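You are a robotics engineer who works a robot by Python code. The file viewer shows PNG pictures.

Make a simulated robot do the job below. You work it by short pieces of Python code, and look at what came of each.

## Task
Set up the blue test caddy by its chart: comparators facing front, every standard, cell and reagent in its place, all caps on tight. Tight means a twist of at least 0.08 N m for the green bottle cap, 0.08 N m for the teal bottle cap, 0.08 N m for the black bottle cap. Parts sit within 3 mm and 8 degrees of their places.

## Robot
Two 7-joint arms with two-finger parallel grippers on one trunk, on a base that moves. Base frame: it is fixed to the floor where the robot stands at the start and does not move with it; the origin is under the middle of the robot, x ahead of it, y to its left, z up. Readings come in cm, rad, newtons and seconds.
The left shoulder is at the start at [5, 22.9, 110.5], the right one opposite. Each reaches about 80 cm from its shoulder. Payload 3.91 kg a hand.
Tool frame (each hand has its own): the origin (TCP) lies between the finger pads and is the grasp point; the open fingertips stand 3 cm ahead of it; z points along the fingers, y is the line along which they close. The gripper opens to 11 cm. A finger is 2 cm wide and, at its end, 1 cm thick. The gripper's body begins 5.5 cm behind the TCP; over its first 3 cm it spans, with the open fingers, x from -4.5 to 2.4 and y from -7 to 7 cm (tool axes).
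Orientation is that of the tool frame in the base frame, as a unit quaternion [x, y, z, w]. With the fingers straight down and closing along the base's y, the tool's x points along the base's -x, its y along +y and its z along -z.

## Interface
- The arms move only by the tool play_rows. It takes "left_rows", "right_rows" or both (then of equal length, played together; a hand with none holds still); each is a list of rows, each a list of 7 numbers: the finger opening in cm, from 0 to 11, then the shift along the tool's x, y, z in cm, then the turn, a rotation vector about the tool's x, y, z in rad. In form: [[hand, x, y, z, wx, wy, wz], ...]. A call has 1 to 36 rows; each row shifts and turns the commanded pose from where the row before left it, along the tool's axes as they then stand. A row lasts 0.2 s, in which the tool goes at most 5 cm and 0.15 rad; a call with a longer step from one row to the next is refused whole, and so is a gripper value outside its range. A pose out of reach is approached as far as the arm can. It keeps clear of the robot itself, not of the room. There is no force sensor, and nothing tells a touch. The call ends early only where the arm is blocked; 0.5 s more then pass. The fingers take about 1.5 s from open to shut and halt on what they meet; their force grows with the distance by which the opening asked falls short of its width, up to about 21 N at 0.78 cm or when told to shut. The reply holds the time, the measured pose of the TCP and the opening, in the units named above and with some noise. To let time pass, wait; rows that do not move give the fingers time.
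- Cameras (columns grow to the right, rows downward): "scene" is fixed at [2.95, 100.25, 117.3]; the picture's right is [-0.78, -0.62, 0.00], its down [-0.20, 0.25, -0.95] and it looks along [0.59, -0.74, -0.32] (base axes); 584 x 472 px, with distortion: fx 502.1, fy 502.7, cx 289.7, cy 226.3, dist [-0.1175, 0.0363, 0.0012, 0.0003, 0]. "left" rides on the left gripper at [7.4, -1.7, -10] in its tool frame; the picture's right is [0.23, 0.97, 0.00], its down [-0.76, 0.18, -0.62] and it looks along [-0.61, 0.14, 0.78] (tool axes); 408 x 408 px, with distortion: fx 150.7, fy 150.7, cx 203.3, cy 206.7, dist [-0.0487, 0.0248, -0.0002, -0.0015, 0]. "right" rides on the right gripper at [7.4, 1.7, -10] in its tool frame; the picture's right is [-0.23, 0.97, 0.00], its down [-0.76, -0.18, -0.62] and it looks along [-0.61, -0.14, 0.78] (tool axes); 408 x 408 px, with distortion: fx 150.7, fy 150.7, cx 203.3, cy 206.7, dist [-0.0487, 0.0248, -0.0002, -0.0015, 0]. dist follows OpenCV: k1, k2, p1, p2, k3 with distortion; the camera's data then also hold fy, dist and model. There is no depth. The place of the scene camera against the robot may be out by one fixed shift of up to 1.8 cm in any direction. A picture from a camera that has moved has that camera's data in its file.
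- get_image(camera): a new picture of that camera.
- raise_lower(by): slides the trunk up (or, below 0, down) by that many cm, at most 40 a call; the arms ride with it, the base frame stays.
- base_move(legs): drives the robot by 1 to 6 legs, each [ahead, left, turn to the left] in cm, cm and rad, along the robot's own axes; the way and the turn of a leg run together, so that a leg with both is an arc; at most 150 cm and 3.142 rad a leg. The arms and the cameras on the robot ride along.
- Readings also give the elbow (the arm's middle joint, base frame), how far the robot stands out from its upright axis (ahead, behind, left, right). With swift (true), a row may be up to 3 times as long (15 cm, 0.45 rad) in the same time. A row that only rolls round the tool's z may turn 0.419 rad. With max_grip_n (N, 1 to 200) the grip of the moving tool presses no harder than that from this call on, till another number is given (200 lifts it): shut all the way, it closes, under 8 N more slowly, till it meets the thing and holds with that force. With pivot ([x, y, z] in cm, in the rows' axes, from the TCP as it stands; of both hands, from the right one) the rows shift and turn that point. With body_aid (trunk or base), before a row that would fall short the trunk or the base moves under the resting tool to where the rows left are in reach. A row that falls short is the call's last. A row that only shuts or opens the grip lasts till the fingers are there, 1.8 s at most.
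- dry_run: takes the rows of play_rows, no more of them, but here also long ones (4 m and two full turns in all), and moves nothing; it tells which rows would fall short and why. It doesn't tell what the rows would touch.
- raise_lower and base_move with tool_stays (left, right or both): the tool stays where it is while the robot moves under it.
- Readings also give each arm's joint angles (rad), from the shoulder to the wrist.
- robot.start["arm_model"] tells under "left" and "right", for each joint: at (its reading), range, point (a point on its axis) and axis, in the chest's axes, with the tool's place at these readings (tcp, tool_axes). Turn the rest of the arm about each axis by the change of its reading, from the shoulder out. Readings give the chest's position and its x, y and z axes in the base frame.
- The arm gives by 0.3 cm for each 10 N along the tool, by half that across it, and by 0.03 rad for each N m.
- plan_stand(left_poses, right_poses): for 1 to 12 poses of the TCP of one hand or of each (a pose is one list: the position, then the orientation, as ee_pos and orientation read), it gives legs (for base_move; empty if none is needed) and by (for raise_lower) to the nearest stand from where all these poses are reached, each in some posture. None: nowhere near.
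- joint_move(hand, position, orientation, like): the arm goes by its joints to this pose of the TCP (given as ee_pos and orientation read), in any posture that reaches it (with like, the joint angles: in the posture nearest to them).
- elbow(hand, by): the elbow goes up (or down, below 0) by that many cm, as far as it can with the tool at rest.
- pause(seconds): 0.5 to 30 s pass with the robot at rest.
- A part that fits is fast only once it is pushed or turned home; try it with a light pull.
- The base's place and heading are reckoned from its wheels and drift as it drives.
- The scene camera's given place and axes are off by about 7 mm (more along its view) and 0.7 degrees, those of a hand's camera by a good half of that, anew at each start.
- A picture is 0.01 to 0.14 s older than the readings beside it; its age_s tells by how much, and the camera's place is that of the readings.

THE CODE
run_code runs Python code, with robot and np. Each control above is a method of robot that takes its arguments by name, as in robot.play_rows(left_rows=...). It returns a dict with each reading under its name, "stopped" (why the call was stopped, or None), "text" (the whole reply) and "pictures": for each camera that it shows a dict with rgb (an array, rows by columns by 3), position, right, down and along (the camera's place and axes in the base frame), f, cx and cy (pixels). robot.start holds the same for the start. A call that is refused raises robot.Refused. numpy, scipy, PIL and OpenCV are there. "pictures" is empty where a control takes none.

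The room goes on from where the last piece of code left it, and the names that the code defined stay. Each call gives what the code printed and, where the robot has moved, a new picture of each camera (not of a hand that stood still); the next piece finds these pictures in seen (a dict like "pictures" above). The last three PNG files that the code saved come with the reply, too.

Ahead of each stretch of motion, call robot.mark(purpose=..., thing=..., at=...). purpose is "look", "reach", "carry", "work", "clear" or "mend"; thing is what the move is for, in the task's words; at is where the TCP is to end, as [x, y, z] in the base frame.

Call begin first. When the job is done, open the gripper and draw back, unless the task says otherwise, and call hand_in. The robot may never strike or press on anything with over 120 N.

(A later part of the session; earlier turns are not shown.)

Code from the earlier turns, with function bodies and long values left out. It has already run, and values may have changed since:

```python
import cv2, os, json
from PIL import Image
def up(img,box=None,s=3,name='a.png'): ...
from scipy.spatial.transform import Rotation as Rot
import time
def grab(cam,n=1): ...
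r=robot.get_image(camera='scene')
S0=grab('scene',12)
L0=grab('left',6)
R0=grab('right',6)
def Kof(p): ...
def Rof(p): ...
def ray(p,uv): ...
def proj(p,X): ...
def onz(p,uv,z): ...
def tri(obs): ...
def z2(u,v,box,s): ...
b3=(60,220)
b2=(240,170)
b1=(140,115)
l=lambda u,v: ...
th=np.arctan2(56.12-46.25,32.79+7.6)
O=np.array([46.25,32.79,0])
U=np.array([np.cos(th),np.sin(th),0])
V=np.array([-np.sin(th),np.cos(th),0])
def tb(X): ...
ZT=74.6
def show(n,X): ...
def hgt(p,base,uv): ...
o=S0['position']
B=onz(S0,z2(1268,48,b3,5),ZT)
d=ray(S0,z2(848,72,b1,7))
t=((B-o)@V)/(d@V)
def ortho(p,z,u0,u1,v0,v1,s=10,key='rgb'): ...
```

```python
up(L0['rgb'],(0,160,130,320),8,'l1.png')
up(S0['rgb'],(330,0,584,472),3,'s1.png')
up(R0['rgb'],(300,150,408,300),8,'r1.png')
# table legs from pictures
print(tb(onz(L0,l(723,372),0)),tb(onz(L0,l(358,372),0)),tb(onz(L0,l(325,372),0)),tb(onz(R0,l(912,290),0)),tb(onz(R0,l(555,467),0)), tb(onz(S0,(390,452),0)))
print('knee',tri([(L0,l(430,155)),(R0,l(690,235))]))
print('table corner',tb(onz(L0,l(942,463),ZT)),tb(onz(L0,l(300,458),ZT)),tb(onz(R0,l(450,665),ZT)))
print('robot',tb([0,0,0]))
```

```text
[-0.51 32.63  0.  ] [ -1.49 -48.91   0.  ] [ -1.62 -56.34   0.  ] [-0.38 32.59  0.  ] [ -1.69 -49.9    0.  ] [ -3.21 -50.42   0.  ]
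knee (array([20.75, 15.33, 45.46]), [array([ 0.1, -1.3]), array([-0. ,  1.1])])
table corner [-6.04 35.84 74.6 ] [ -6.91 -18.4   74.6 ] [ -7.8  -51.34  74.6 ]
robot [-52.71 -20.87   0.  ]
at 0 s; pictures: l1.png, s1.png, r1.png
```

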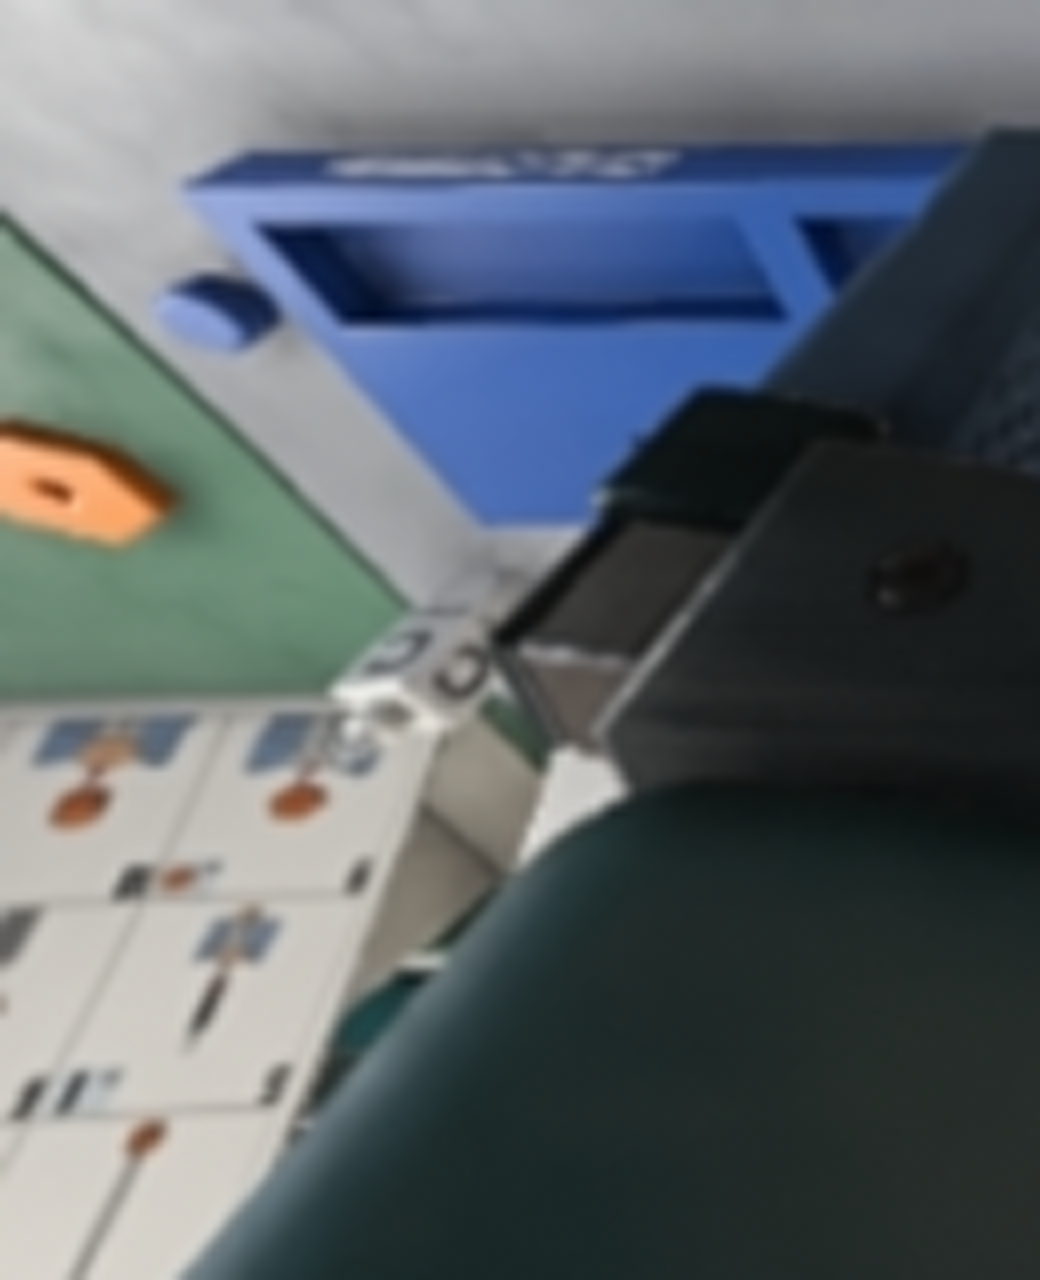

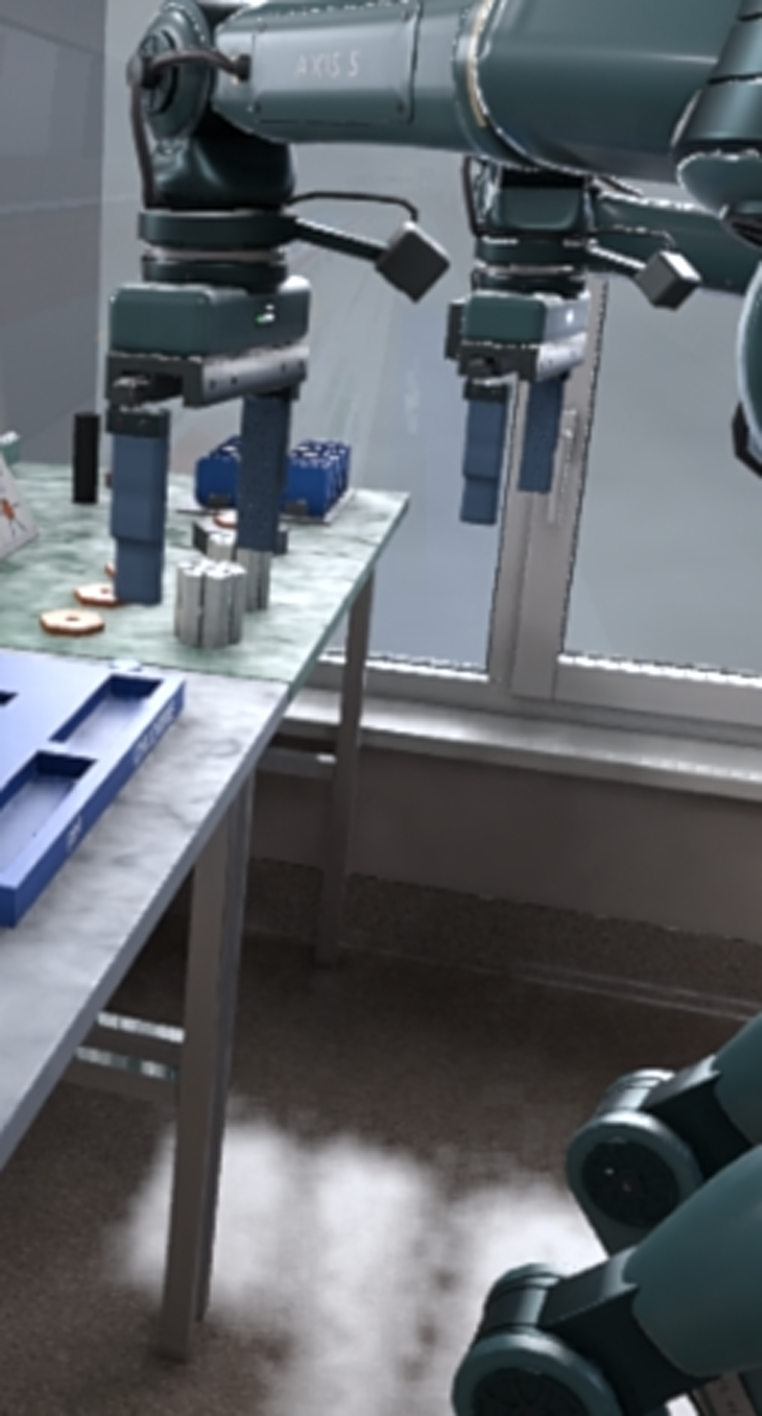

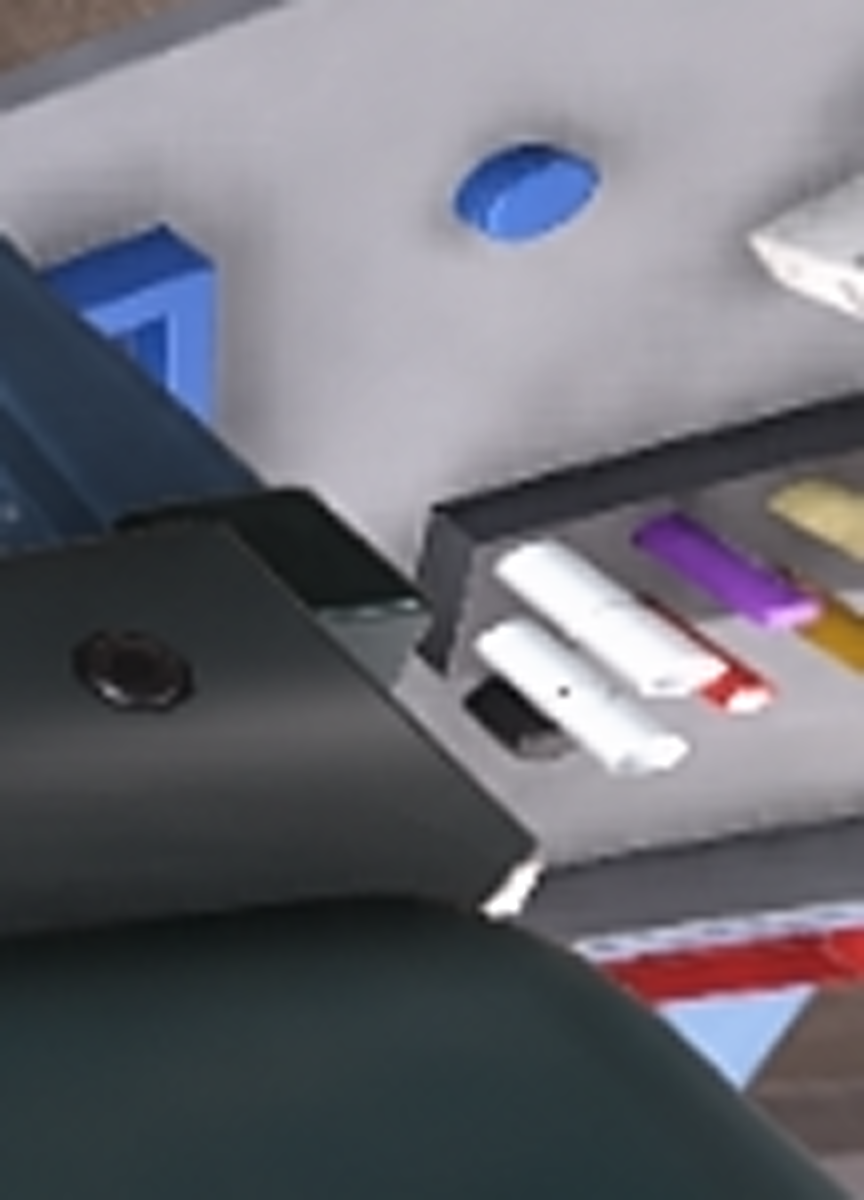

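```python
def ortho(p,z,u0,u1,v0,v1,s=10,key='rgb',grid=0):
    uu=np.arange(u1,u0,-1/s);vv=np.arange(v1,v0,-1/s)
    VV,UU=np.meshgrid(vv,uu)
    X=O+UU[...,None]*U+VV[...,None]*V;X[...,2]=z
    Xf=X.reshape(-1,3)
    q=proj(p,Xf); c=(Xf-p['position'])@Rof(p)
    bad=(c[:,2]<=0)|((c[:,0]**2+c[:,1]**2)>(2.2*c[:,2])**2); q[bad]=-10
    q=q.reshape(X.shape[:2]+(2,)).astype(np.float32)
    im=cv2.remap(p[key],q[...,0],q[...,1],cv2.INTER_CUBIC)
    if grid:
        for u in np.arange(np.ceil(u0/grid)*grid,u1,grid):
            y=int((u1-u)*s); cv2.line(im,(0,y),(12,y),(255,255,0),1); cv2.putText(im,f'{u:g}',(14,y+4),0,0.45,(255,255,0),1)
            for v in np.arange(np.ceil(v0/grid)*grid,v1,grid):
                x=int((v1-v)*s); cv2.drawMarker(im,(x,y),(255,255,0),cv2.MARKER_CROSS,5,1)
        for v in np.arange(np.ceil(v0/grid)*grid,v1,grid):
            x=int((v1-v)*s); cv2.putText(im,f'{v:g}',(x-10,14),0,0.45,(255,255,0),1)
    return im
Image.fromarray(ortho(L0,0,-110,160,-100,200,4,grid=20)).save('o1.png')
Image.fromarray(ortho(S0,80.5,30,130,-70,70,8,grid=10)).save('o2.png')
up(L0['rgb'],(280,230,408,408),7,'l1.png')
print('wall base',tb(onz(S0,z2(0,1098,(0,100),5),ZT)),tb(onz(S0,z2(885,662,(0,100),5),ZT)))
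B=onz(S0,z2(0,1098,(0,100),5),ZT)
d=ray(S0,z2(0,985,(0,100),5));o=S0['position'];t=((B-o)@U)/(d@U);show('wall top',o+t*d)
show('blue table left edge',onz(R0,z2(745,1085,(300,150),8),80.5));show('blue table left edge',onz(R0,z2(810,992,(300,150),8),80.5))
show('B bottom',onz(S0,z2(905,715,(0,100),5),ZT))
show('support rear bottom',onz(S0,z2(905,830,(0,100),5),ZT+.3))
show('foot R',onz(R0,l(490,195),0));show('foot R',onz(R0,l(460,10),3));show('foot L',onz(L0,l(515,85),0))
```

```text
wall base [52.08 28.56 74.6 ] [ 51.54 -23.07  74.6 ]
wall top               [90.3 72.  78.6]  table: [52.1 27.6 78.6]
blue table left edge   [106.3  71.6  80.5]  table: [67.5 23.5 80.5]
blue table left edge   [95.1 69.  80.5]  table: [56.1 23.6 80.5]
B bottom               [94.8 27.1 74.6]  table: [ 45.8 -17.1  74.6]
support rear bottom    [83.1 36.9 74.9]  table: [36.8 -4.7 74.9]
foot R                 [  6.2 -12.5   0. ]  table: [-49.6 -34.5   0. ]
foot R                 [-11.5  -8.5   3. ]  table: [-65.9 -26.4   3. ]
foot L                 [ 6.6 15.2  0. ]  table: [-42.7  -7.6   0. ]
at 0 s; pictures: o1.png, o2.png, l1.png
```

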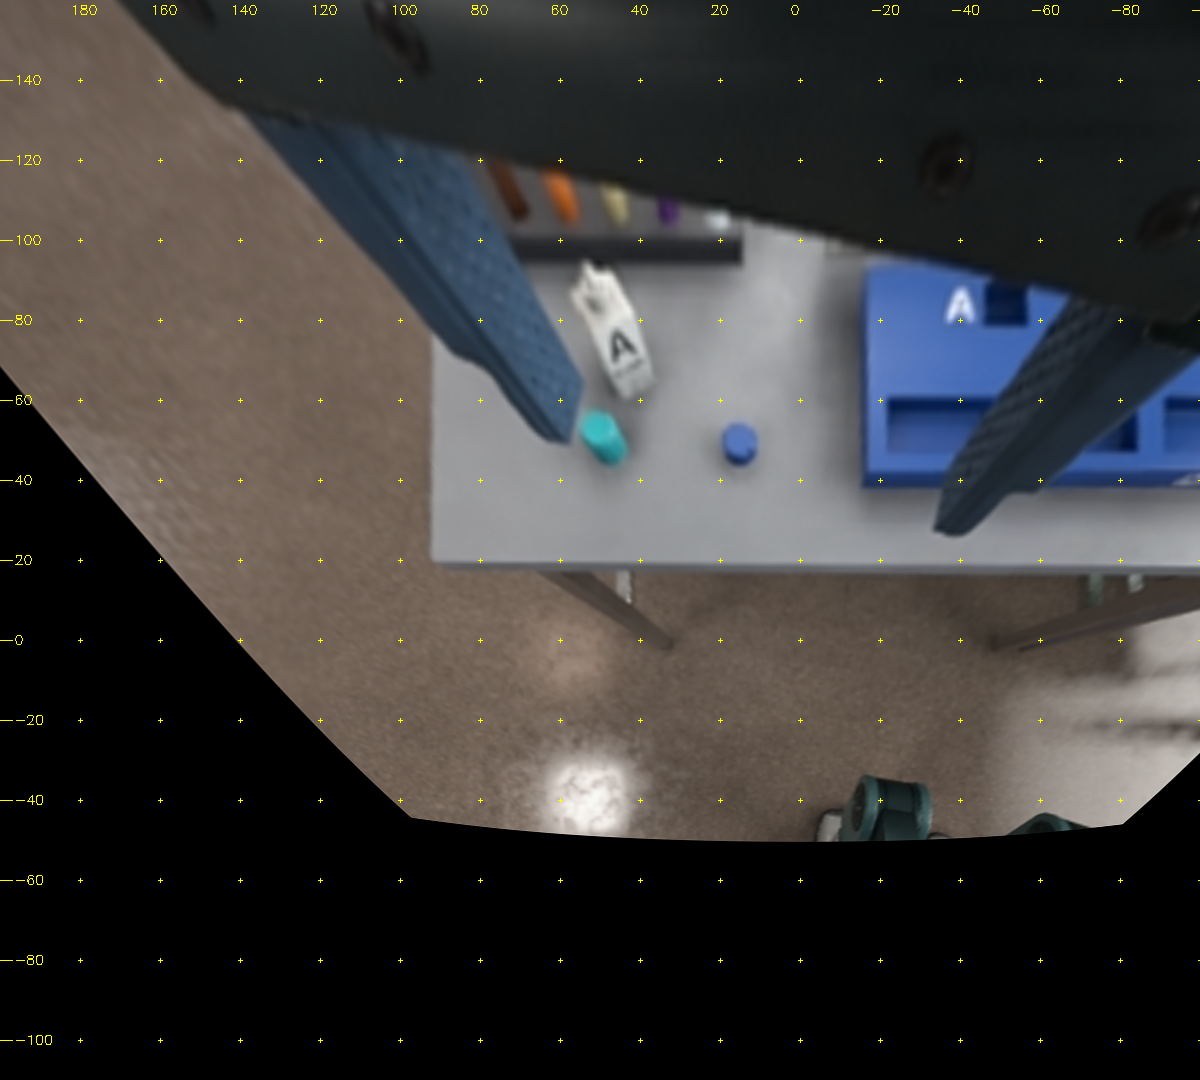

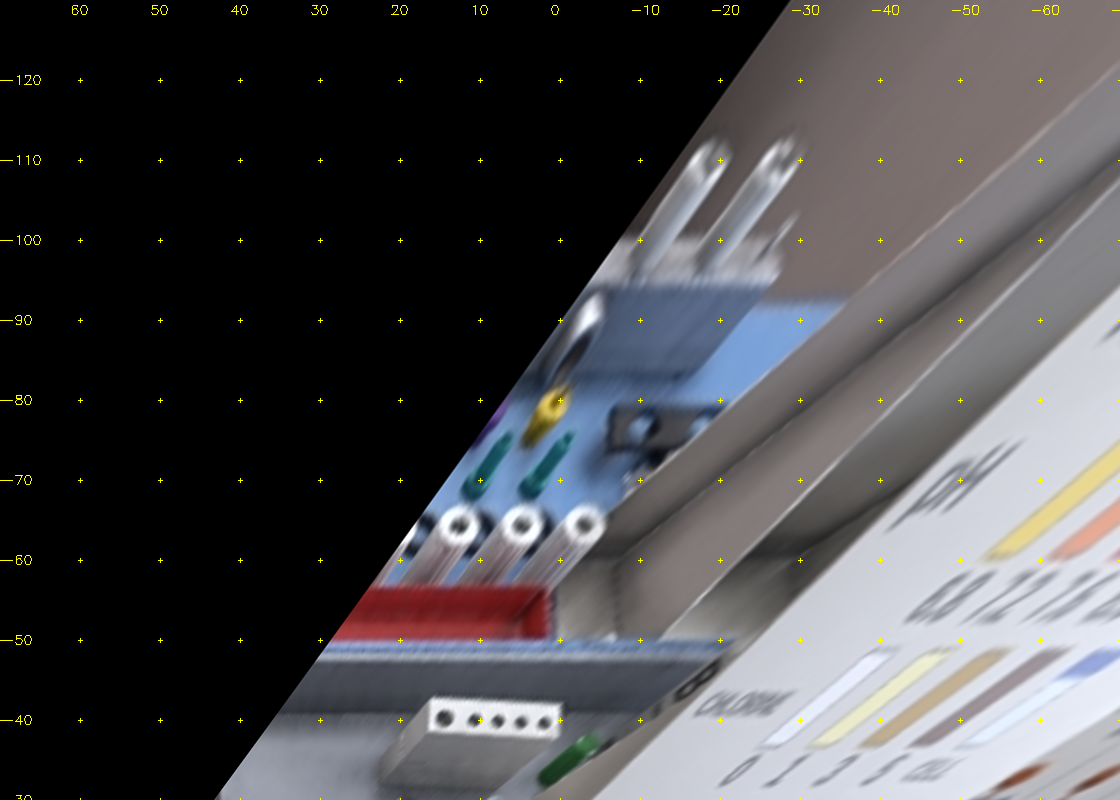

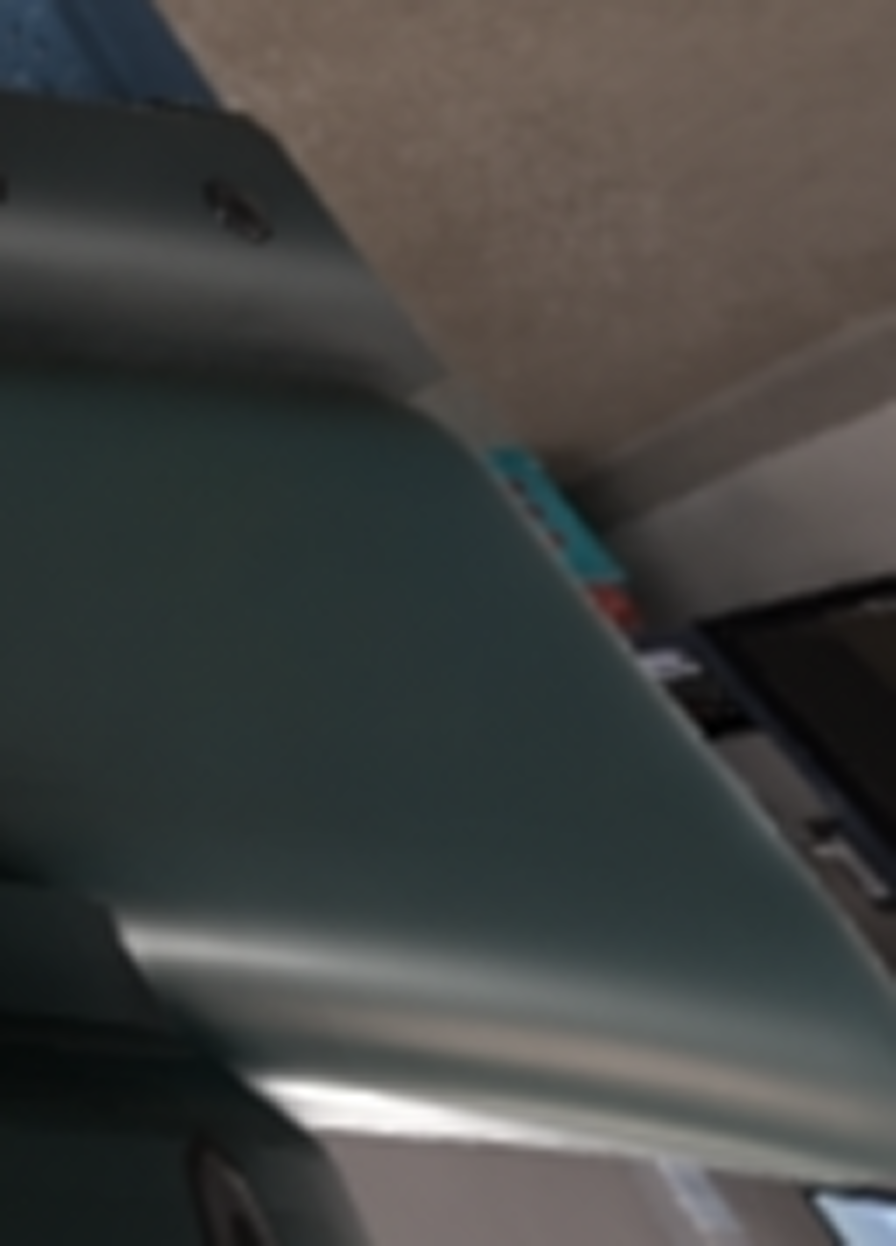

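```python
from scipy.optimize import least_squares, minimize
AM=robot.start['arm_model']
def FKc(h,q):
    m=AM[h];R=np.eye(3);t=np.zeros(3);pts=[];axs=[]
    for i in range(7):
        p=np.array(m['point'][i]);a=np.array(m['axis'][i]);a=a/np.linalg.norm(a)
        pts.append(R@p+t);axs.append(R@a)
        Ri=Rot.from_rotvec(a*(q[i]-m['at'][i])).as_matrix();ti=p-Ri@p
        t=R@ti+t;R=R@Ri
    return R@np.array(m['tcp'])+t,R@np.array(m['tool_axes']).T,np.array(pts),np.array(axs)
for h in ('left','right'):
    p,R,pts,axs=FKc(h,np.zeros(7));print(h,p,'\n',R,'\n',pts,'\n',axs)
print('stretcher',tb(tri([(L0,l(762,420)),(R0,l(1040,312))])[0]),tri([(L0,l(762,420)),(R0,l(1040,312))])[1])
for uv in [(1028,330),(1048,330),(1020,425),(1040,420)]:
    d=ray(R0,l(*uv));o=R0['position'];t=(32.6-tb(o)[1])/(d@V);print(tb(o+t*d))
for uv in [(1224,270),(1224,318)]:
    d=ray(R0,l(*uv));o=R0['position'];t=(32.6-tb(o)[1])/(d@V);print('leg',tb(o+t*d))
# thigh outline from scene
for uv in [(568,1160),(640,1070),(762,1012),(452,1400),(530,1265),(640,1235),(762,1148)]:
    d=ray(S0,z2(*uv,(330,0),3));o=S0['position']
    print(uv,[np.round(o+d*(y-o[1])/d[1],1) for y in (-13,13)])
```

```text
left [  5.    22.9  -80.01] 
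 [[-1. -0. -0.]
 [-0.  1. -0.]
 [ 0. -0. -1.]] 
 [[  5.    16.46   0.  ]
 [  5.    22.9    0.  ]
 [  5.    22.9   -9.3 ]
 [  7.    22.89 -31.  ]
 [  5.    22.89 -40.6 ]
 [  5.01  22.9  -61.01]
 [  5.01  22.9  -66.51]] 
 [[ 0. -1.  0.]
 [ 1.  0.  0.]
 [-0.  0.  1.]
 [ 0. -1.  0.]
 [ 0.  0.  1.]
 [ 0. -1. -0.]
 [ 0.  0.  1.]]
right [  5.  -22.9 -80. ] 
 [[-1.  0. -0.]
 [ 0.  1. -0.]
 [ 0. -0. -1.]] 
 [[  5.   -16.46   0.  ]
 [  5.   -22.9    0.  ]
 [  5.   -22.9   -9.3 ]
 [  7.   -22.9  -31.  ]
 [  5.   -22.89 -40.6 ]
 [  5.   -22.9  -61.  ]
 [  5.   -22.9  -66.5 ]] 
 [[ 0. -1.  0.]
 [-1.  0.  0.]
 [-0.  0. -1.]
 [ 0. -1.  0.]
 [-0. -0. -1.]
 [ 0. -1.  0.]
 [-0. -0. -1.]]
stretcher [ 1.34 32.66 33.44] [array([-0.3,  0.5]), array([ 0.3, -0.7])]
[ 4.11 32.6  31.51]
[ 3.8 32.6 35.2]
[19.08 32.6  31.43]
[17.05 32.6  35.57]
leg [-2.47 32.6  54.14]
leg [ 1.54 32.6  55.68]
(568, 1160) [array([ 21. , -13. ,  42.4]), array([16.9, 13. , 59.6])]
(640, 1070) [array([ 17.1, -13. ,  52.5]), array([13.9, 13. , 67.4])]
(762, 1012) [array([  9.7, -13. ,  60.3]), array([ 8.1, 13. , 73.3])]
(452, 1400) [array([ 26.5, -13. ,  13.8]), array([21.1, 13. , 37.5])]
(530, 1265) [array([ 22.3, -13. ,  31.1]), array([17.9, 13. , 50.9])]
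(640, 1235) [array([ 14.5, -13. ,  37.9]), array([11.8, 13. , 56.1])]
(762, 1148) [array([  7.5, -13. ,  49.2]), array([ 6.5, 13. , 64.8])]
at 0 s; pictures: none, as the robot has not moved
```

```python
LOG=[]   # all replies
def keep(r):
    global ST
    ST={k:v for k,v in r.items() if k!='pictures'}; LOG.append(ST); return r
def brief(r=None):
    r=r or ST
    for k in ('stopped','clock','left_ee_pos','left_orientation','left_finger_gap','left_joint angles','left_elbow','right_ee_pos','right_orientation','right_finger_gap','right_joint angles','right_elbow','robot x, y, heading','chest position','stands out'):
        if k in r: print(k,r[k],end=' | ' if not k.endswith(('elbow','clock')) else '\n')
    print()
robot.mark(purpose='reach',thing='reagent bottle B',at=[95,26,80])
r=keep(robot.base_move(legs=[[0,98,0],[45,8,0]]))
print(r['text'])
```

```text
clock: 11.5
left_ee_pos: [78.14, 143.2, 102.1]
left_orientation: [-0.002, 1.0, 0.001, 0.0]
left_finger_gap: 10.98
left_joint angles: [-0.021, 1.854, 0.234, 2.112, 1.922, -1.6, 0.583]
left_elbow: [52.24, 157.89, 119.66]
right_ee_pos: [73.68, 109.77, 100.17]
right_orientation: [-0.001, 1.0, 0.0, 0.0]
right_finger_gap: 11.0
right_joint angles: [1.648, 0.11, -1.344, 1.976, 1.737, -1.756, 1.89]
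right_elbow: [81.22, 81.08, 113.48]
trunk travel left (down, up): [-32.5, 17.8]
robot x, y, heading: [45.57, 105.5, 0.004]
stands out: [41.9, 29.5, 59.6, 30.7]
chest position: [45.1, 105.51, 110.5]
chest axes: [[1.0, 0.0049, -0.0002], [-0.0049, 1.0, 0.0], [0.0002, 0.0, 1.0]]
at 12 s; pictures: scene, right, left
```

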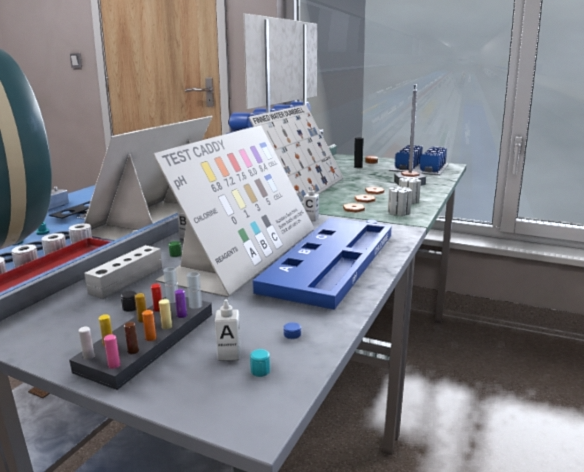

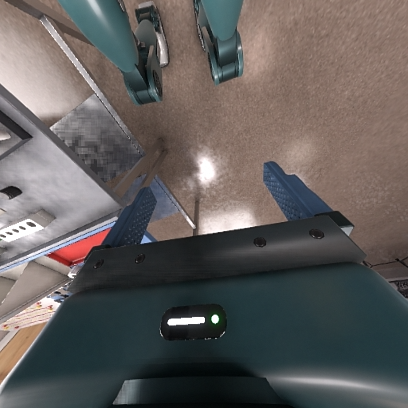

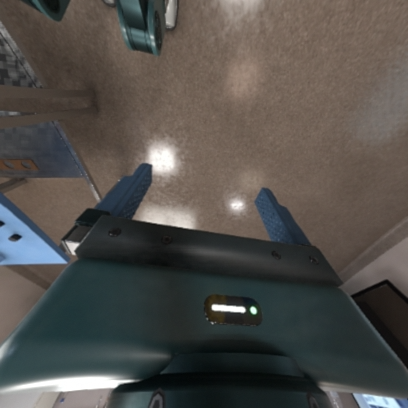

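```python
R1=grab('right',5); S1=grab('scene',6)
up(R1['rgb'],(0,0,220,340),4,'r1.png')
Image.fromarray(ortho(R1,ZT,0,90,-50,70,10,grid=10)).save('o1.png')
print(R1['position'],tb(R1['position']), tb([45.57,105.5,0]))
```

```text
[ 66.4  111.54 110.16] [ 38.27  71.72 110.16] [16.6  70.79  0.  ]
at 12 s; pictures: r1.png, o1.png
```

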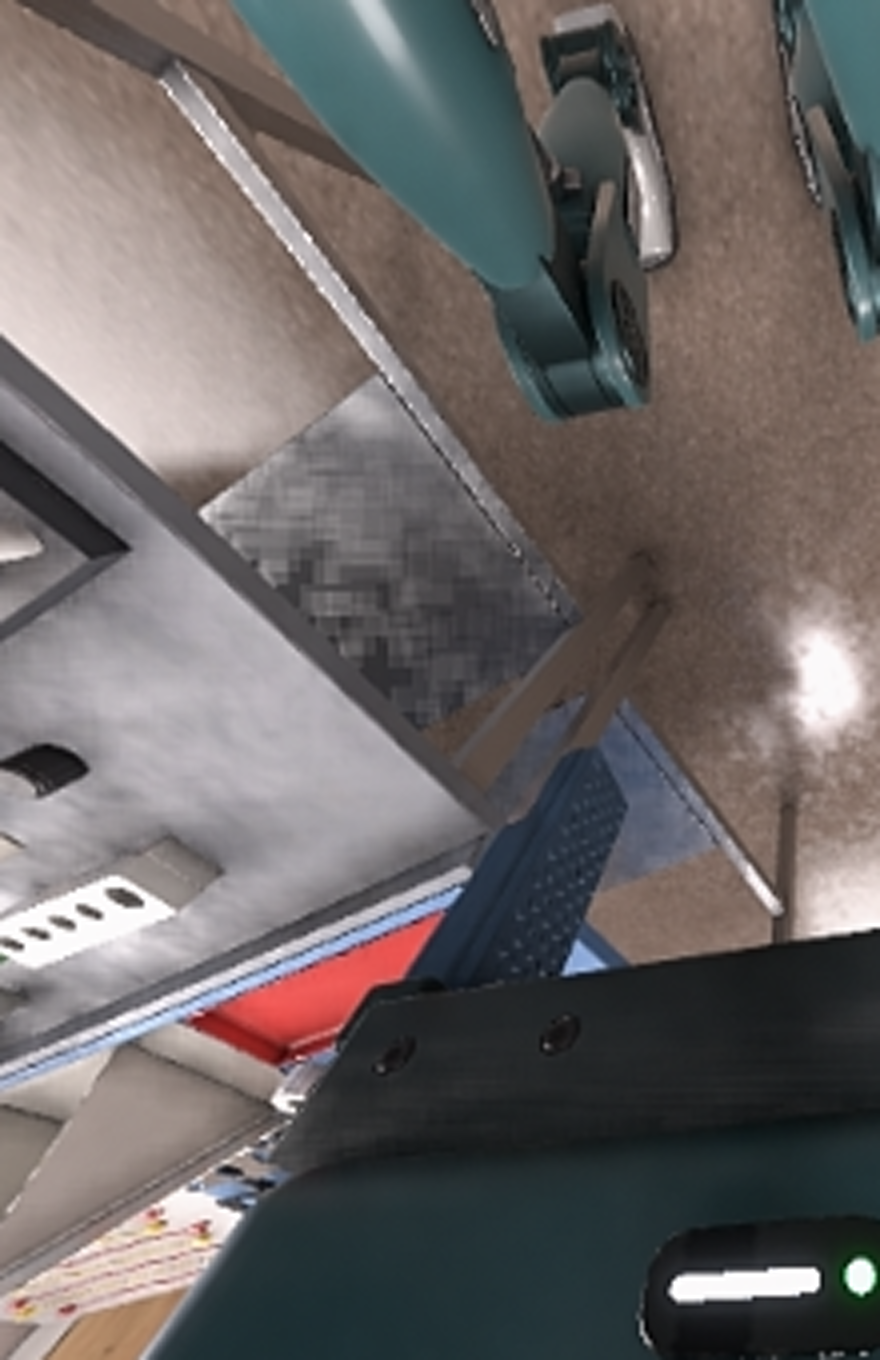

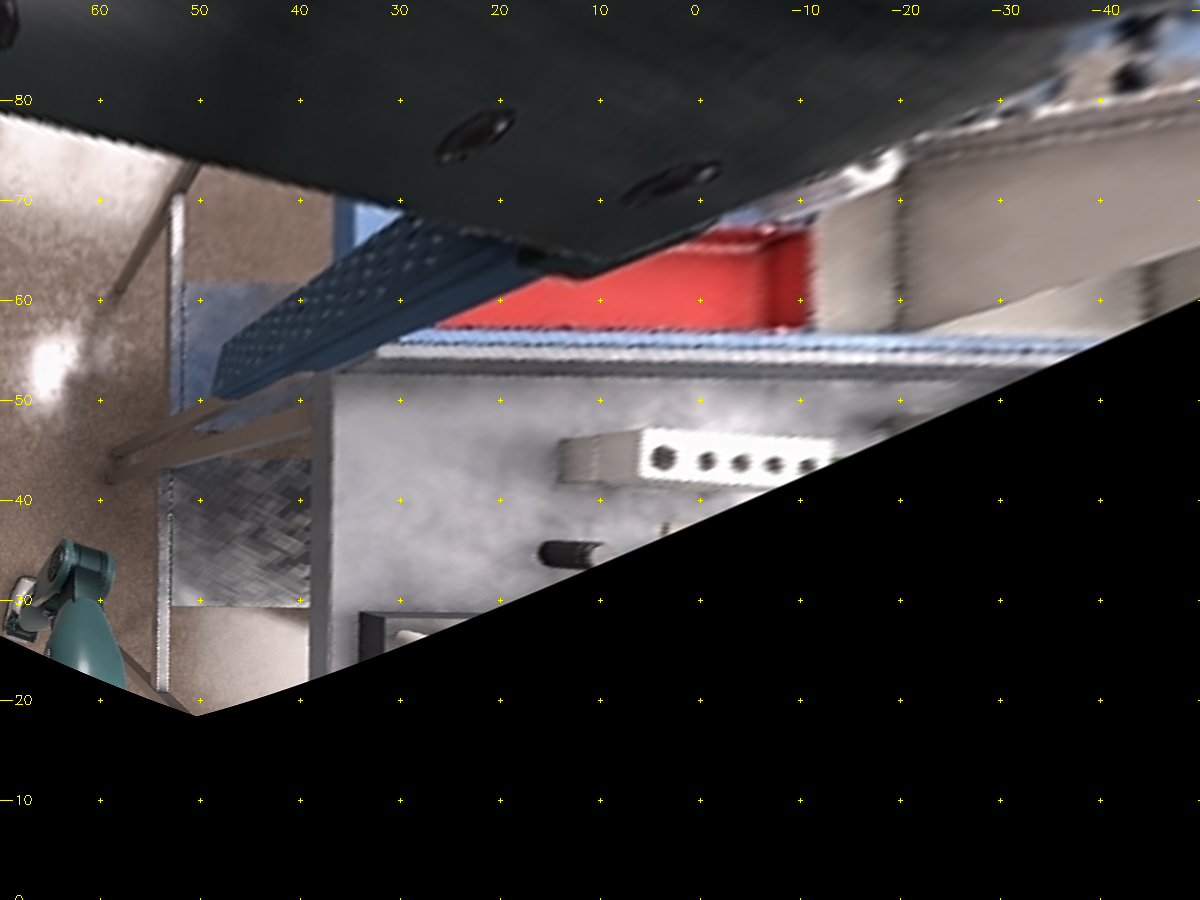

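```python
c=np.array(ST['chest position'])
for uv,zs in [((515,370),(40,45)),((545,418),(40,45)),((470,275),(48,52)),((370,175),(55,60)),((235,0),(60,65,70,75))]:
    print(uv,[np.round(onz(R1,z2(*uv,(0,0),4),z)-[c[0],c[1],0],1) for z in zs])
for uv in [(180,70),(370,345),(575,610)]:
    print('stretcher',tb(onz(R1,z2(*uv,(0,0),4),35.4)))
def W(u,v,z): return O+u*U+v*V+np.array([0,0,z])
def RT(yaw,tilt=0):
    a=np.radians(yaw);f=np.cos(a)*U+np.sin(a)*V;Z=np.array([0,0,1.]);t=np.radians(tilt)
    z=-Z*np.cos(t)+f*np.sin(t);x=-f*np.cos(t)-Z*np.sin(t);y=np.cross(z,x)
    return np.stack([x,y,z],1)
def meas(h,st=None):
    st=st or ST
    return np.array(st[h+'_ee_pos'],float),Rot.from_quat(st[h+'_orientation']).as_matrix()
def chest(st=None):
    st=st or ST
    M=np.array(st['chest axes']).T;u_,_,v_=np.linalg.svd(M)
    return np.array(st['chest position'],float),u_@v_
def FK(h,q,ch=None):
    c,Rc=ch or chest();p,R,pts,axs=FKc(h,q)
    return c+Rc@p,Rc@R,c+pts@Rc.T,axs@Rc.T
for st in [robot.start]+LOG:
    for h in ('left','right'):
        p,R,pts,_=FK(h,st[h+'_joint angles'],chest(st));pm,Rm=meas(h,st)
        print(h,p-pm,1000*Rot.from_matrix(R@Rm.T).as_rotvec(),pts[3]-st[h+'_elbow'])
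print([ST[k] for k in ('right_ee_pos','right_orientation')], R1['position'].tolist(),R1['right'].tolist(),R1['down'].tolist())
for i in range(4):
    p=robot.get_image(camera='right')['pictures']['right'];print(p['position'].tolist(),p['right'].tolist(),p['along'].tolist(),p['age_s'])
```

```text
(515, 370) [array([ 15.9, -21.5,  40. ]), array([ 16.3, -19.5,  45. ])]
(545, 418) [array([ 19.9, -20.6,  40. ]), array([ 20. , -18.7,  45. ])]
(470, 275) [array([ 10.5, -18.6,  48. ]), array([ 11.2, -17. ,  52. ])]
(370, 175) [array([  6.6, -19.2,  55. ]), array([  7.9, -16.9,  60. ])]
(235, 0) [array([  2.5, -19.1,  60. ]), array([  4.4, -16.6,  65. ]), array([  6.2, -14.1,  70. ]), array([  8.1, -11.6,  75. ])]
stretcher [ 2.11 34.89 35.4 ]
stretcher [17.99 33.37 35.4 ]
stretcher [47.26 34.07 35.4 ]
left [ 0.01 -0.05 -0.11] [-0.45 -0.08  0.22] [ 0.26  0.18 -0.12]
right [ 0.04  0.01 -0.13] [-0.83  0.46  0.08] [0.05 0.32 0.15]
left [-0.04  0.07  0.03] [-2.45  0.12  1.12] [-0.26  0.2  -0.1 ]
right [-0.07  0.06 -0.01] [-0.83  0.66  2.98] [-0.1   0.24 -0.15]
[[73.68, 109.77, 100.17], [-0.001, 1.0, 0.0, 0.0]] [66.4, 111.54, 110.16] [0.2225, 0.975, 0.0008] [0.7626, -0.1747, 0.6228]
[66.4, 111.54, 110.16] [0.2225, 0.975, 0.0008] [0.6074, -0.1379, -0.7823] 0.128
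[66.4, 111.54, 110.16] [0.2225, 0.975, 0.0008] [0.6074, -0.1379, -0.7823] 0.128
[66.4, 111.54, 110.16] [0.2225, 0.975, 0.0008] [0.6074, -0.1379, -0.7823] 0.128
[66.4, 111.54, 110.16] [0.2225, 0.975, 0.0008] [0.6074, -0.1379, -0.7823] 0.128
at 12 s; pictures: none, as the robot has not moved
```

```python
from scipy.spatial.transform import Slerp
def best(h,st=None):
    "pose estimate: mean of the pose reading and of the joints' forward model"
    st=st or ST
    p,R,_,_=FK(h,st[h+'_joint angles'],chest(st));pm,Rm=meas(h,st)
    return (p+pm)/2,Rot.from_matrix([R,Rm]).mean().as_matrix()
CMD={};GR={'left':11.,'right':11.}
def sync(h=None):
    for k in ([h] if h else ['left','right']): CMD[k]=best(k)
sync()
def wp(p,R=None,g=None,v=3.6,r=3.0,w=0.13): return dict(p=np.array(p,float),R=R,g=g,v=v,r=r,w=w)
def plan(h,wps,start=None,acc=1.3,g0=None):
    """smooth path through waypoints (v: cm per row on the leg to it, r: corner radius at it, g: opening on the leg to it)"""
    p0,R0=start or CMD[h];g=GR[h] if g0 is None else g0
    Ps=[p0];Rs=[R0];Gs=[];
    for w in wps:
        Ps.append(w['p']);Rs.append(Rs[-1] if w['R'] is None else w['R']);g=g if w['g'] is None else w['g'];Gs.append(g)
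    n=len(wps);Ls=[np.linalg.norm(Ps[i+1]-Ps[i]) for i in range(n)]
    rv=[Rot.from_matrix(Rs[i].T@Rs[i+1]).as_rotvec() for i in range(n)]
    def at(i,s): return Ps[i]+s*(Ps[i+1]-Ps[i]),Rot.from_matrix(Rs[i])*Rot.from_rotvec(rv[i]*s)
    D=[]
    fr=lambda i,r:min(0.5,r/max(Ls[i],1e-6))
    for i in range(n):
        a=fr(i,wps[i-1]['r']) if i>0 else 0;b=1-fr(i,wps[i]['r']) if i<n-1 else 1
        for s in np.linspace(a,b,60): D.append(at(i,s)+(i,))
        if i<n-1 and wps[i]['r']>0:
            a2=fr(i+1,wps[i]['r'])
            for s in np.linspace(0,1,30)[1:-1]:
                pa,Ra=at(i,b+(1-b)*s);pb,Rb=at(i+1,a2*s)
                D.append((pa*(1-s)+pb*s,Ra*Rot.from_rotvec((Ra.inv()*Rb).as_rotvec()*s),i if s<.5 else i+1))
    P=np.array([d[0] for d in D]);RR=Rot.concatenate([d[1] for d in D]);I=np.array([d[2] for d in D])
    dp=np.linalg.norm(np.diff(P,axis=0),axis=1);dr=(RR[:-1].inv()*RR[1:]).magnitude()
    ds=np.maximum(dp,dr*25)+1e-9
    vv=np.array([wps[i]['v'] for i in I[1:]]);ww=np.array([wps[i]['w'] for i in I[1:]])
    vm=ds/np.maximum(np.maximum(dp/vv,dr/ww),1e-10);vm=np.minimum(vm,20)
    v=np.r_[0,np.minimum(vm[:-1],vm[1:]),0]
    for i in range(1,len(v)): v[i]=min(v[i],np.sqrt(v[i-1]**2+2*acc*ds[i-1]))
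    for i in range(len(v)-2,-1,-1): v[i]=min(v[i],np.sqrt(v[i+1]**2+2*acc*ds[i]))
    T=np.r_[0,np.cumsum(2*ds/np.maximum(v[:-1]+v[1:],1e-6))]
    N=max(1,int(np.ceil(T[-1]-1e-6)));out=[]
    for k in range(1,N+1):
        x=np.interp(T[-1]*k/N,T,np.arange(len(T)));j=min(int(x),len(T)-2);f=x-j
        out.append((P[j]*(1-f)+P[j+1]*f,(RR[j]*Rot.from_rotvec((RR[j].inv()*RR[j+1]).as_rotvec()*f)).as_matrix(),Gs[I[j+1]]))
    return out
def torows(h,traj,start=None):
    p,R=start or CMD[h];rows=[]
    for p2,R2,g in traj:
        rows.append([float(g)]+[float(x) for x in R.T@(p2-p)]+[float(x) for x in Rot.from_matrix(R.T@R2).as_rotvec()]);p,R=p2,R2
    return rows
def hold(h,n,g=None): return [(CMD[h][0],CMD[h][1],GR[h] if g is None else g)]*n
def ypt(R):
    f=-R[:,0];y=R[:,1];fh=np.cross(y,[0,0,1]);return np.degrees(np.arctan2(fh@V,fh@U)),np.degrees(np.arctan2(R[:,2]@fh,-R[2,2])),np.degrees(np.arcsin(y[2]))
def status(h):
    p,R=best(h)
    print(f"{h} t={ST['clock']} tcp",tb(p),'yaw/tilt/roll',np.round(ypt(R),1),'gap',ST[h+'_finger_gap'],'| err',tb(p)-tb(CMD[h][0]),np.round(1000*Rot.from_matrix(R@CMD[h][1].T).as_rotvec()),'| elbow',tb(ST[h+'_elbow']).round(0),'q',ST[h+'_joint angles'],'chest z',ST['chest position'][2])
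def play(trajs,quiet=False,**kw):
    n=max(len(t) for t in trajs.values())
    trajs={h:list(t)+[t[-1]]*(n-len(t)) for h,t in trajs.items()}
    for a in range(0,n,36):
        args={h+'_rows':torows(h,t[a:a+36]) for h,t in trajs.items()}
        r=keep(robot.play_rows(**args,**kw))
        for h,t in trajs.items():
            e=t[a:a+36][-1];CMD[h]=(e[0],e[1]);GR[h]=e[2]
        if r['stopped']:
            print('STOPPED',r['stopped']);print(r['text']);
            for h in trajs: status(h)
            raise RuntimeError('stopped')
    if not quiet:
        for h in trajs: status(h)
    return r
def dry(h,traj,start=None):
    rows=torows(h,traj,start)
    if len(rows)>36:
        k=int(np.ceil(len(rows)/36));rows=torows(h,traj[k-1:-1:k][:35]+[traj[-1]],start)
    return robot.dry_run(**{h+'_rows':rows})['text']
def ikstep(h,q,p,R,ch,it=8):
    q=np.array(q,float);lo,hi=np.array(AM[h]['range']).T
    for _ in range(it):
        pc,Rc,pts,axs=FK(h,q,ch)
        e=np.r_[(p-pc)/20,Rot.from_matrix(R@Rc.T).as_rotvec()]
        J=np.r_[np.cross(axs,pc-pts).T/20,axs.T]
        q=np.clip(q+J.T@np.linalg.solve(J@J.T+1e-4*np.eye(6),e),lo,hi)
    return q,np.linalg.norm(e)
def sim(h,traj,q=None,ch=None):
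    q=ST[h+'_joint angles'] if q is None else q;ch=ch or chest();out=[]
    for p,R,g in traj:
        q,e=ikstep(h,q,p,R,ch);out.append((q,e))
    return out
tr=plan('right',[wp(W(48,45,100),RT(-50,10),g=7,r=12),wp(W(40,18,101),RT(-90,25))])
print(len(tr));print(dry('right',tr))
for (q,e),t in list(zip(sim('right',tr),tr))[::3]: print(tb(t[0]),q,round(e,3),tb(FK('right',q)[2][3]))
```

```text
18
every row is in reach
[ 44.97  67.73 100.16] [ 1.65  0.13 -1.34  1.99  1.74 -1.76  1.9 ] 0.0 [ 45.22  38.28 113.34]
[ 46.03  59.74 100.11] [ 1.65  0.38 -1.34  2.12  1.72 -1.79  1.99] 0.0 [ 41.97  31.17 113.29]
[ 46.93  49.57 100.08] [ 1.65  0.7  -1.34  2.21  1.67 -1.83  2.02] 0.0 [ 35.57  23.74 112.94]
[ 46.01  39.41 100.24] [ 1.66  1.   -1.35  2.25  1.59 -1.89  2.01] 0.0 [ 27.63  18.87 112.49]
[ 43.42  29.54 100.57] [ 1.66  1.27 -1.36  2.25  1.48 -1.94  1.94] 0.0 [ 19.51  16.68 111.9 ]
[ 40.66  20.23 100.92] [ 1.66  1.47 -1.38  2.15  1.33 -1.95  1.86] 0.0 [ 13.4   16.51 111.31]
at 12 s; pictures: scene
```

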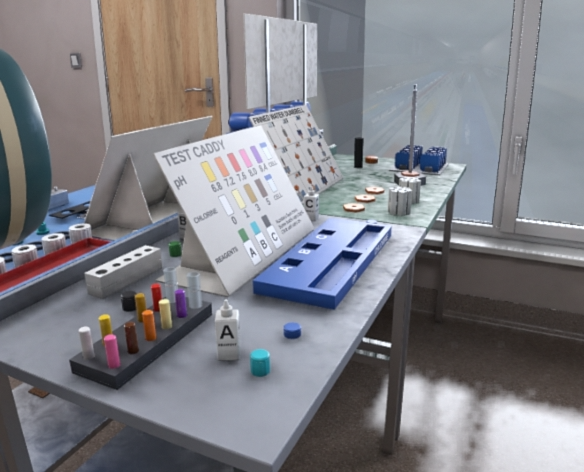

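```python
robot.mark(purpose='reach',thing='reagent bottle B',at=list(W(46.5,-18,80)))
tr=plan('right',[wp(W(48,45,99),RT(-50,10),g=7,r=12),wp(W(41,17,98),RT(-90,25))])
r=play({'right':tr})
PIC={}
def shot(name,cam,n=4):
    p=grab(cam,n);p['st']=ST;p['cam']=cam;p['cmd']=dict(CMD);PIC[name]=p;return p
R2=shot('R2','right');S2=shot('S2','scene')
up(R2['rgb'],(0,0,408,300),3.5,'r1.png')
Image.fromarray(ortho(R2,ZT,10,70,-60,40,13,grid=10)).save('o1.png')
```

```text
right t=15.6 tcp [41.1  16.99 98.  ] yaw/tilt/roll [-89.9  25.    0.4] gap 7.0 | err [ 0.1  -0.01 -0.  ] [ 2. -6.  2.] | elbow [ 13.  16. 111.] q [1.63, 1.506, -1.468, 2.089, 1.229, -1.838, 1.836] chest z 110.49
at 16 s; pictures: scene, right, r1.png, o1.png
```

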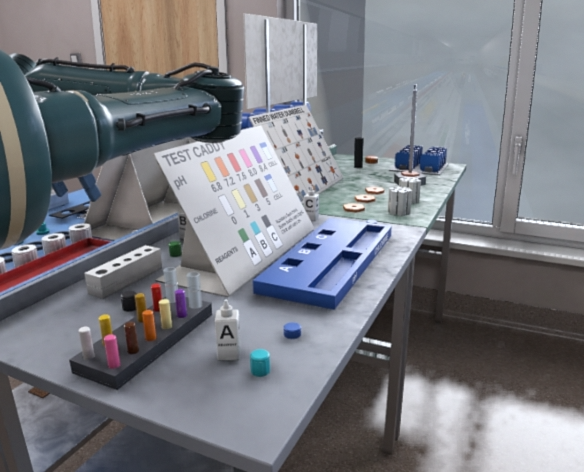

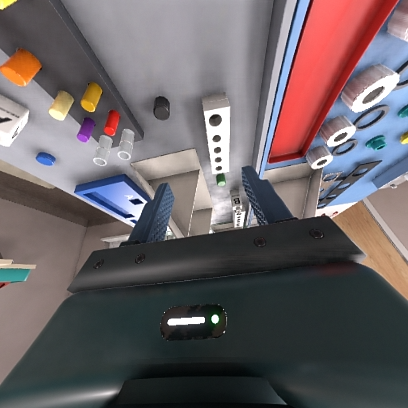

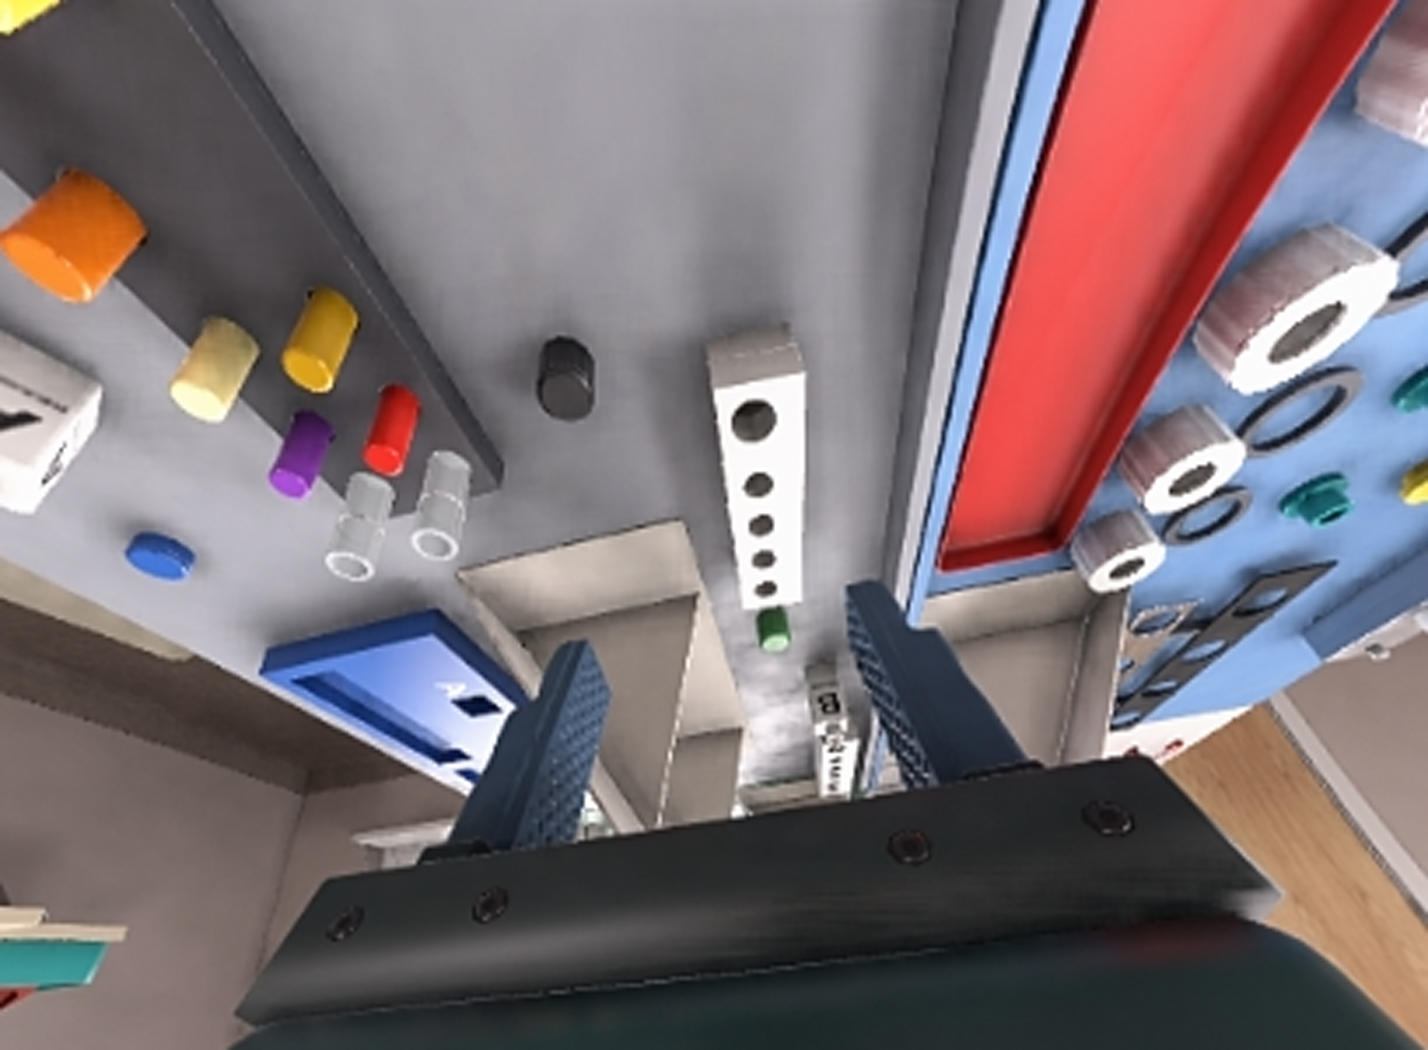

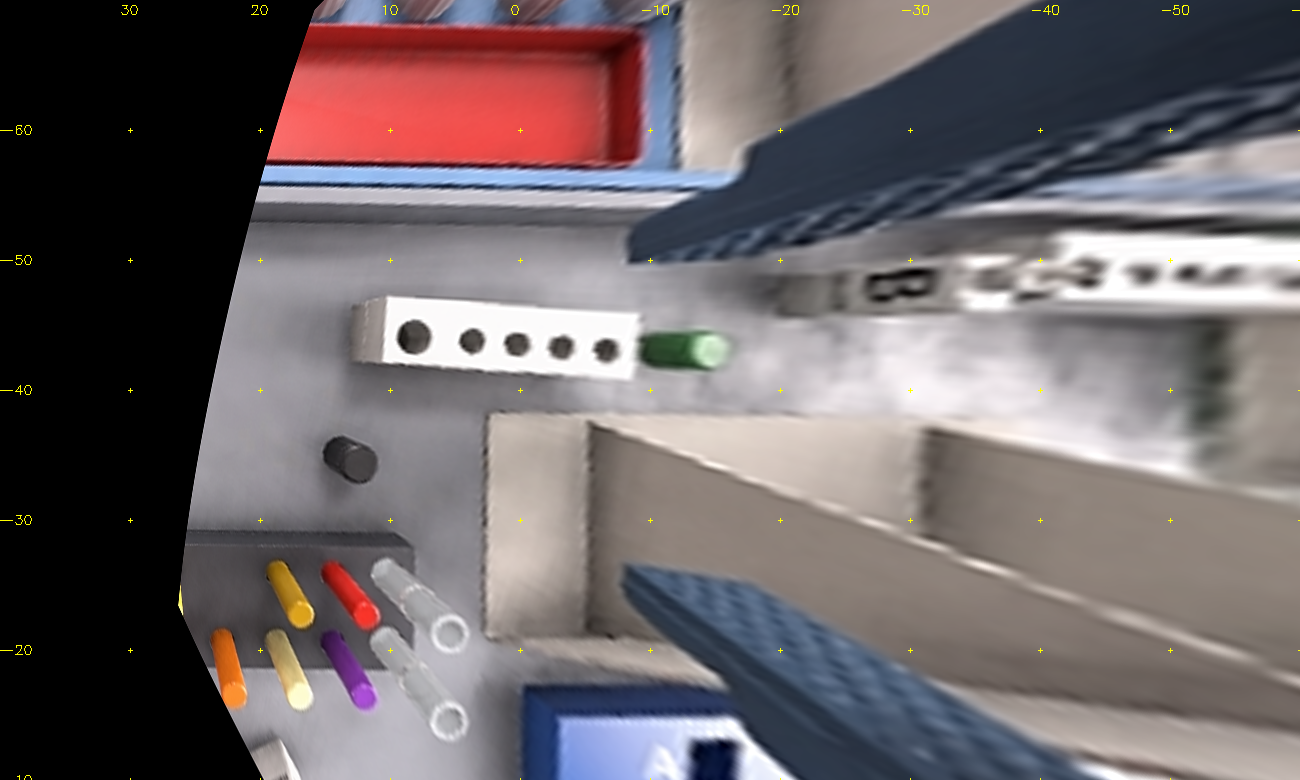

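```python
R2=shot('R2','right',10)
up(R2['rgb'],(200,165,270,240),16,'r1.png')
Image.fromarray(ortho(R2,78.6,30,62,-60,20,16,grid=5)).save('o1.png')
up(S2['rgb'],(0,30,270,250),5,'s1.png')
```

```text
at 16 s; pictures: r1.png, o1.png, s1.png
```

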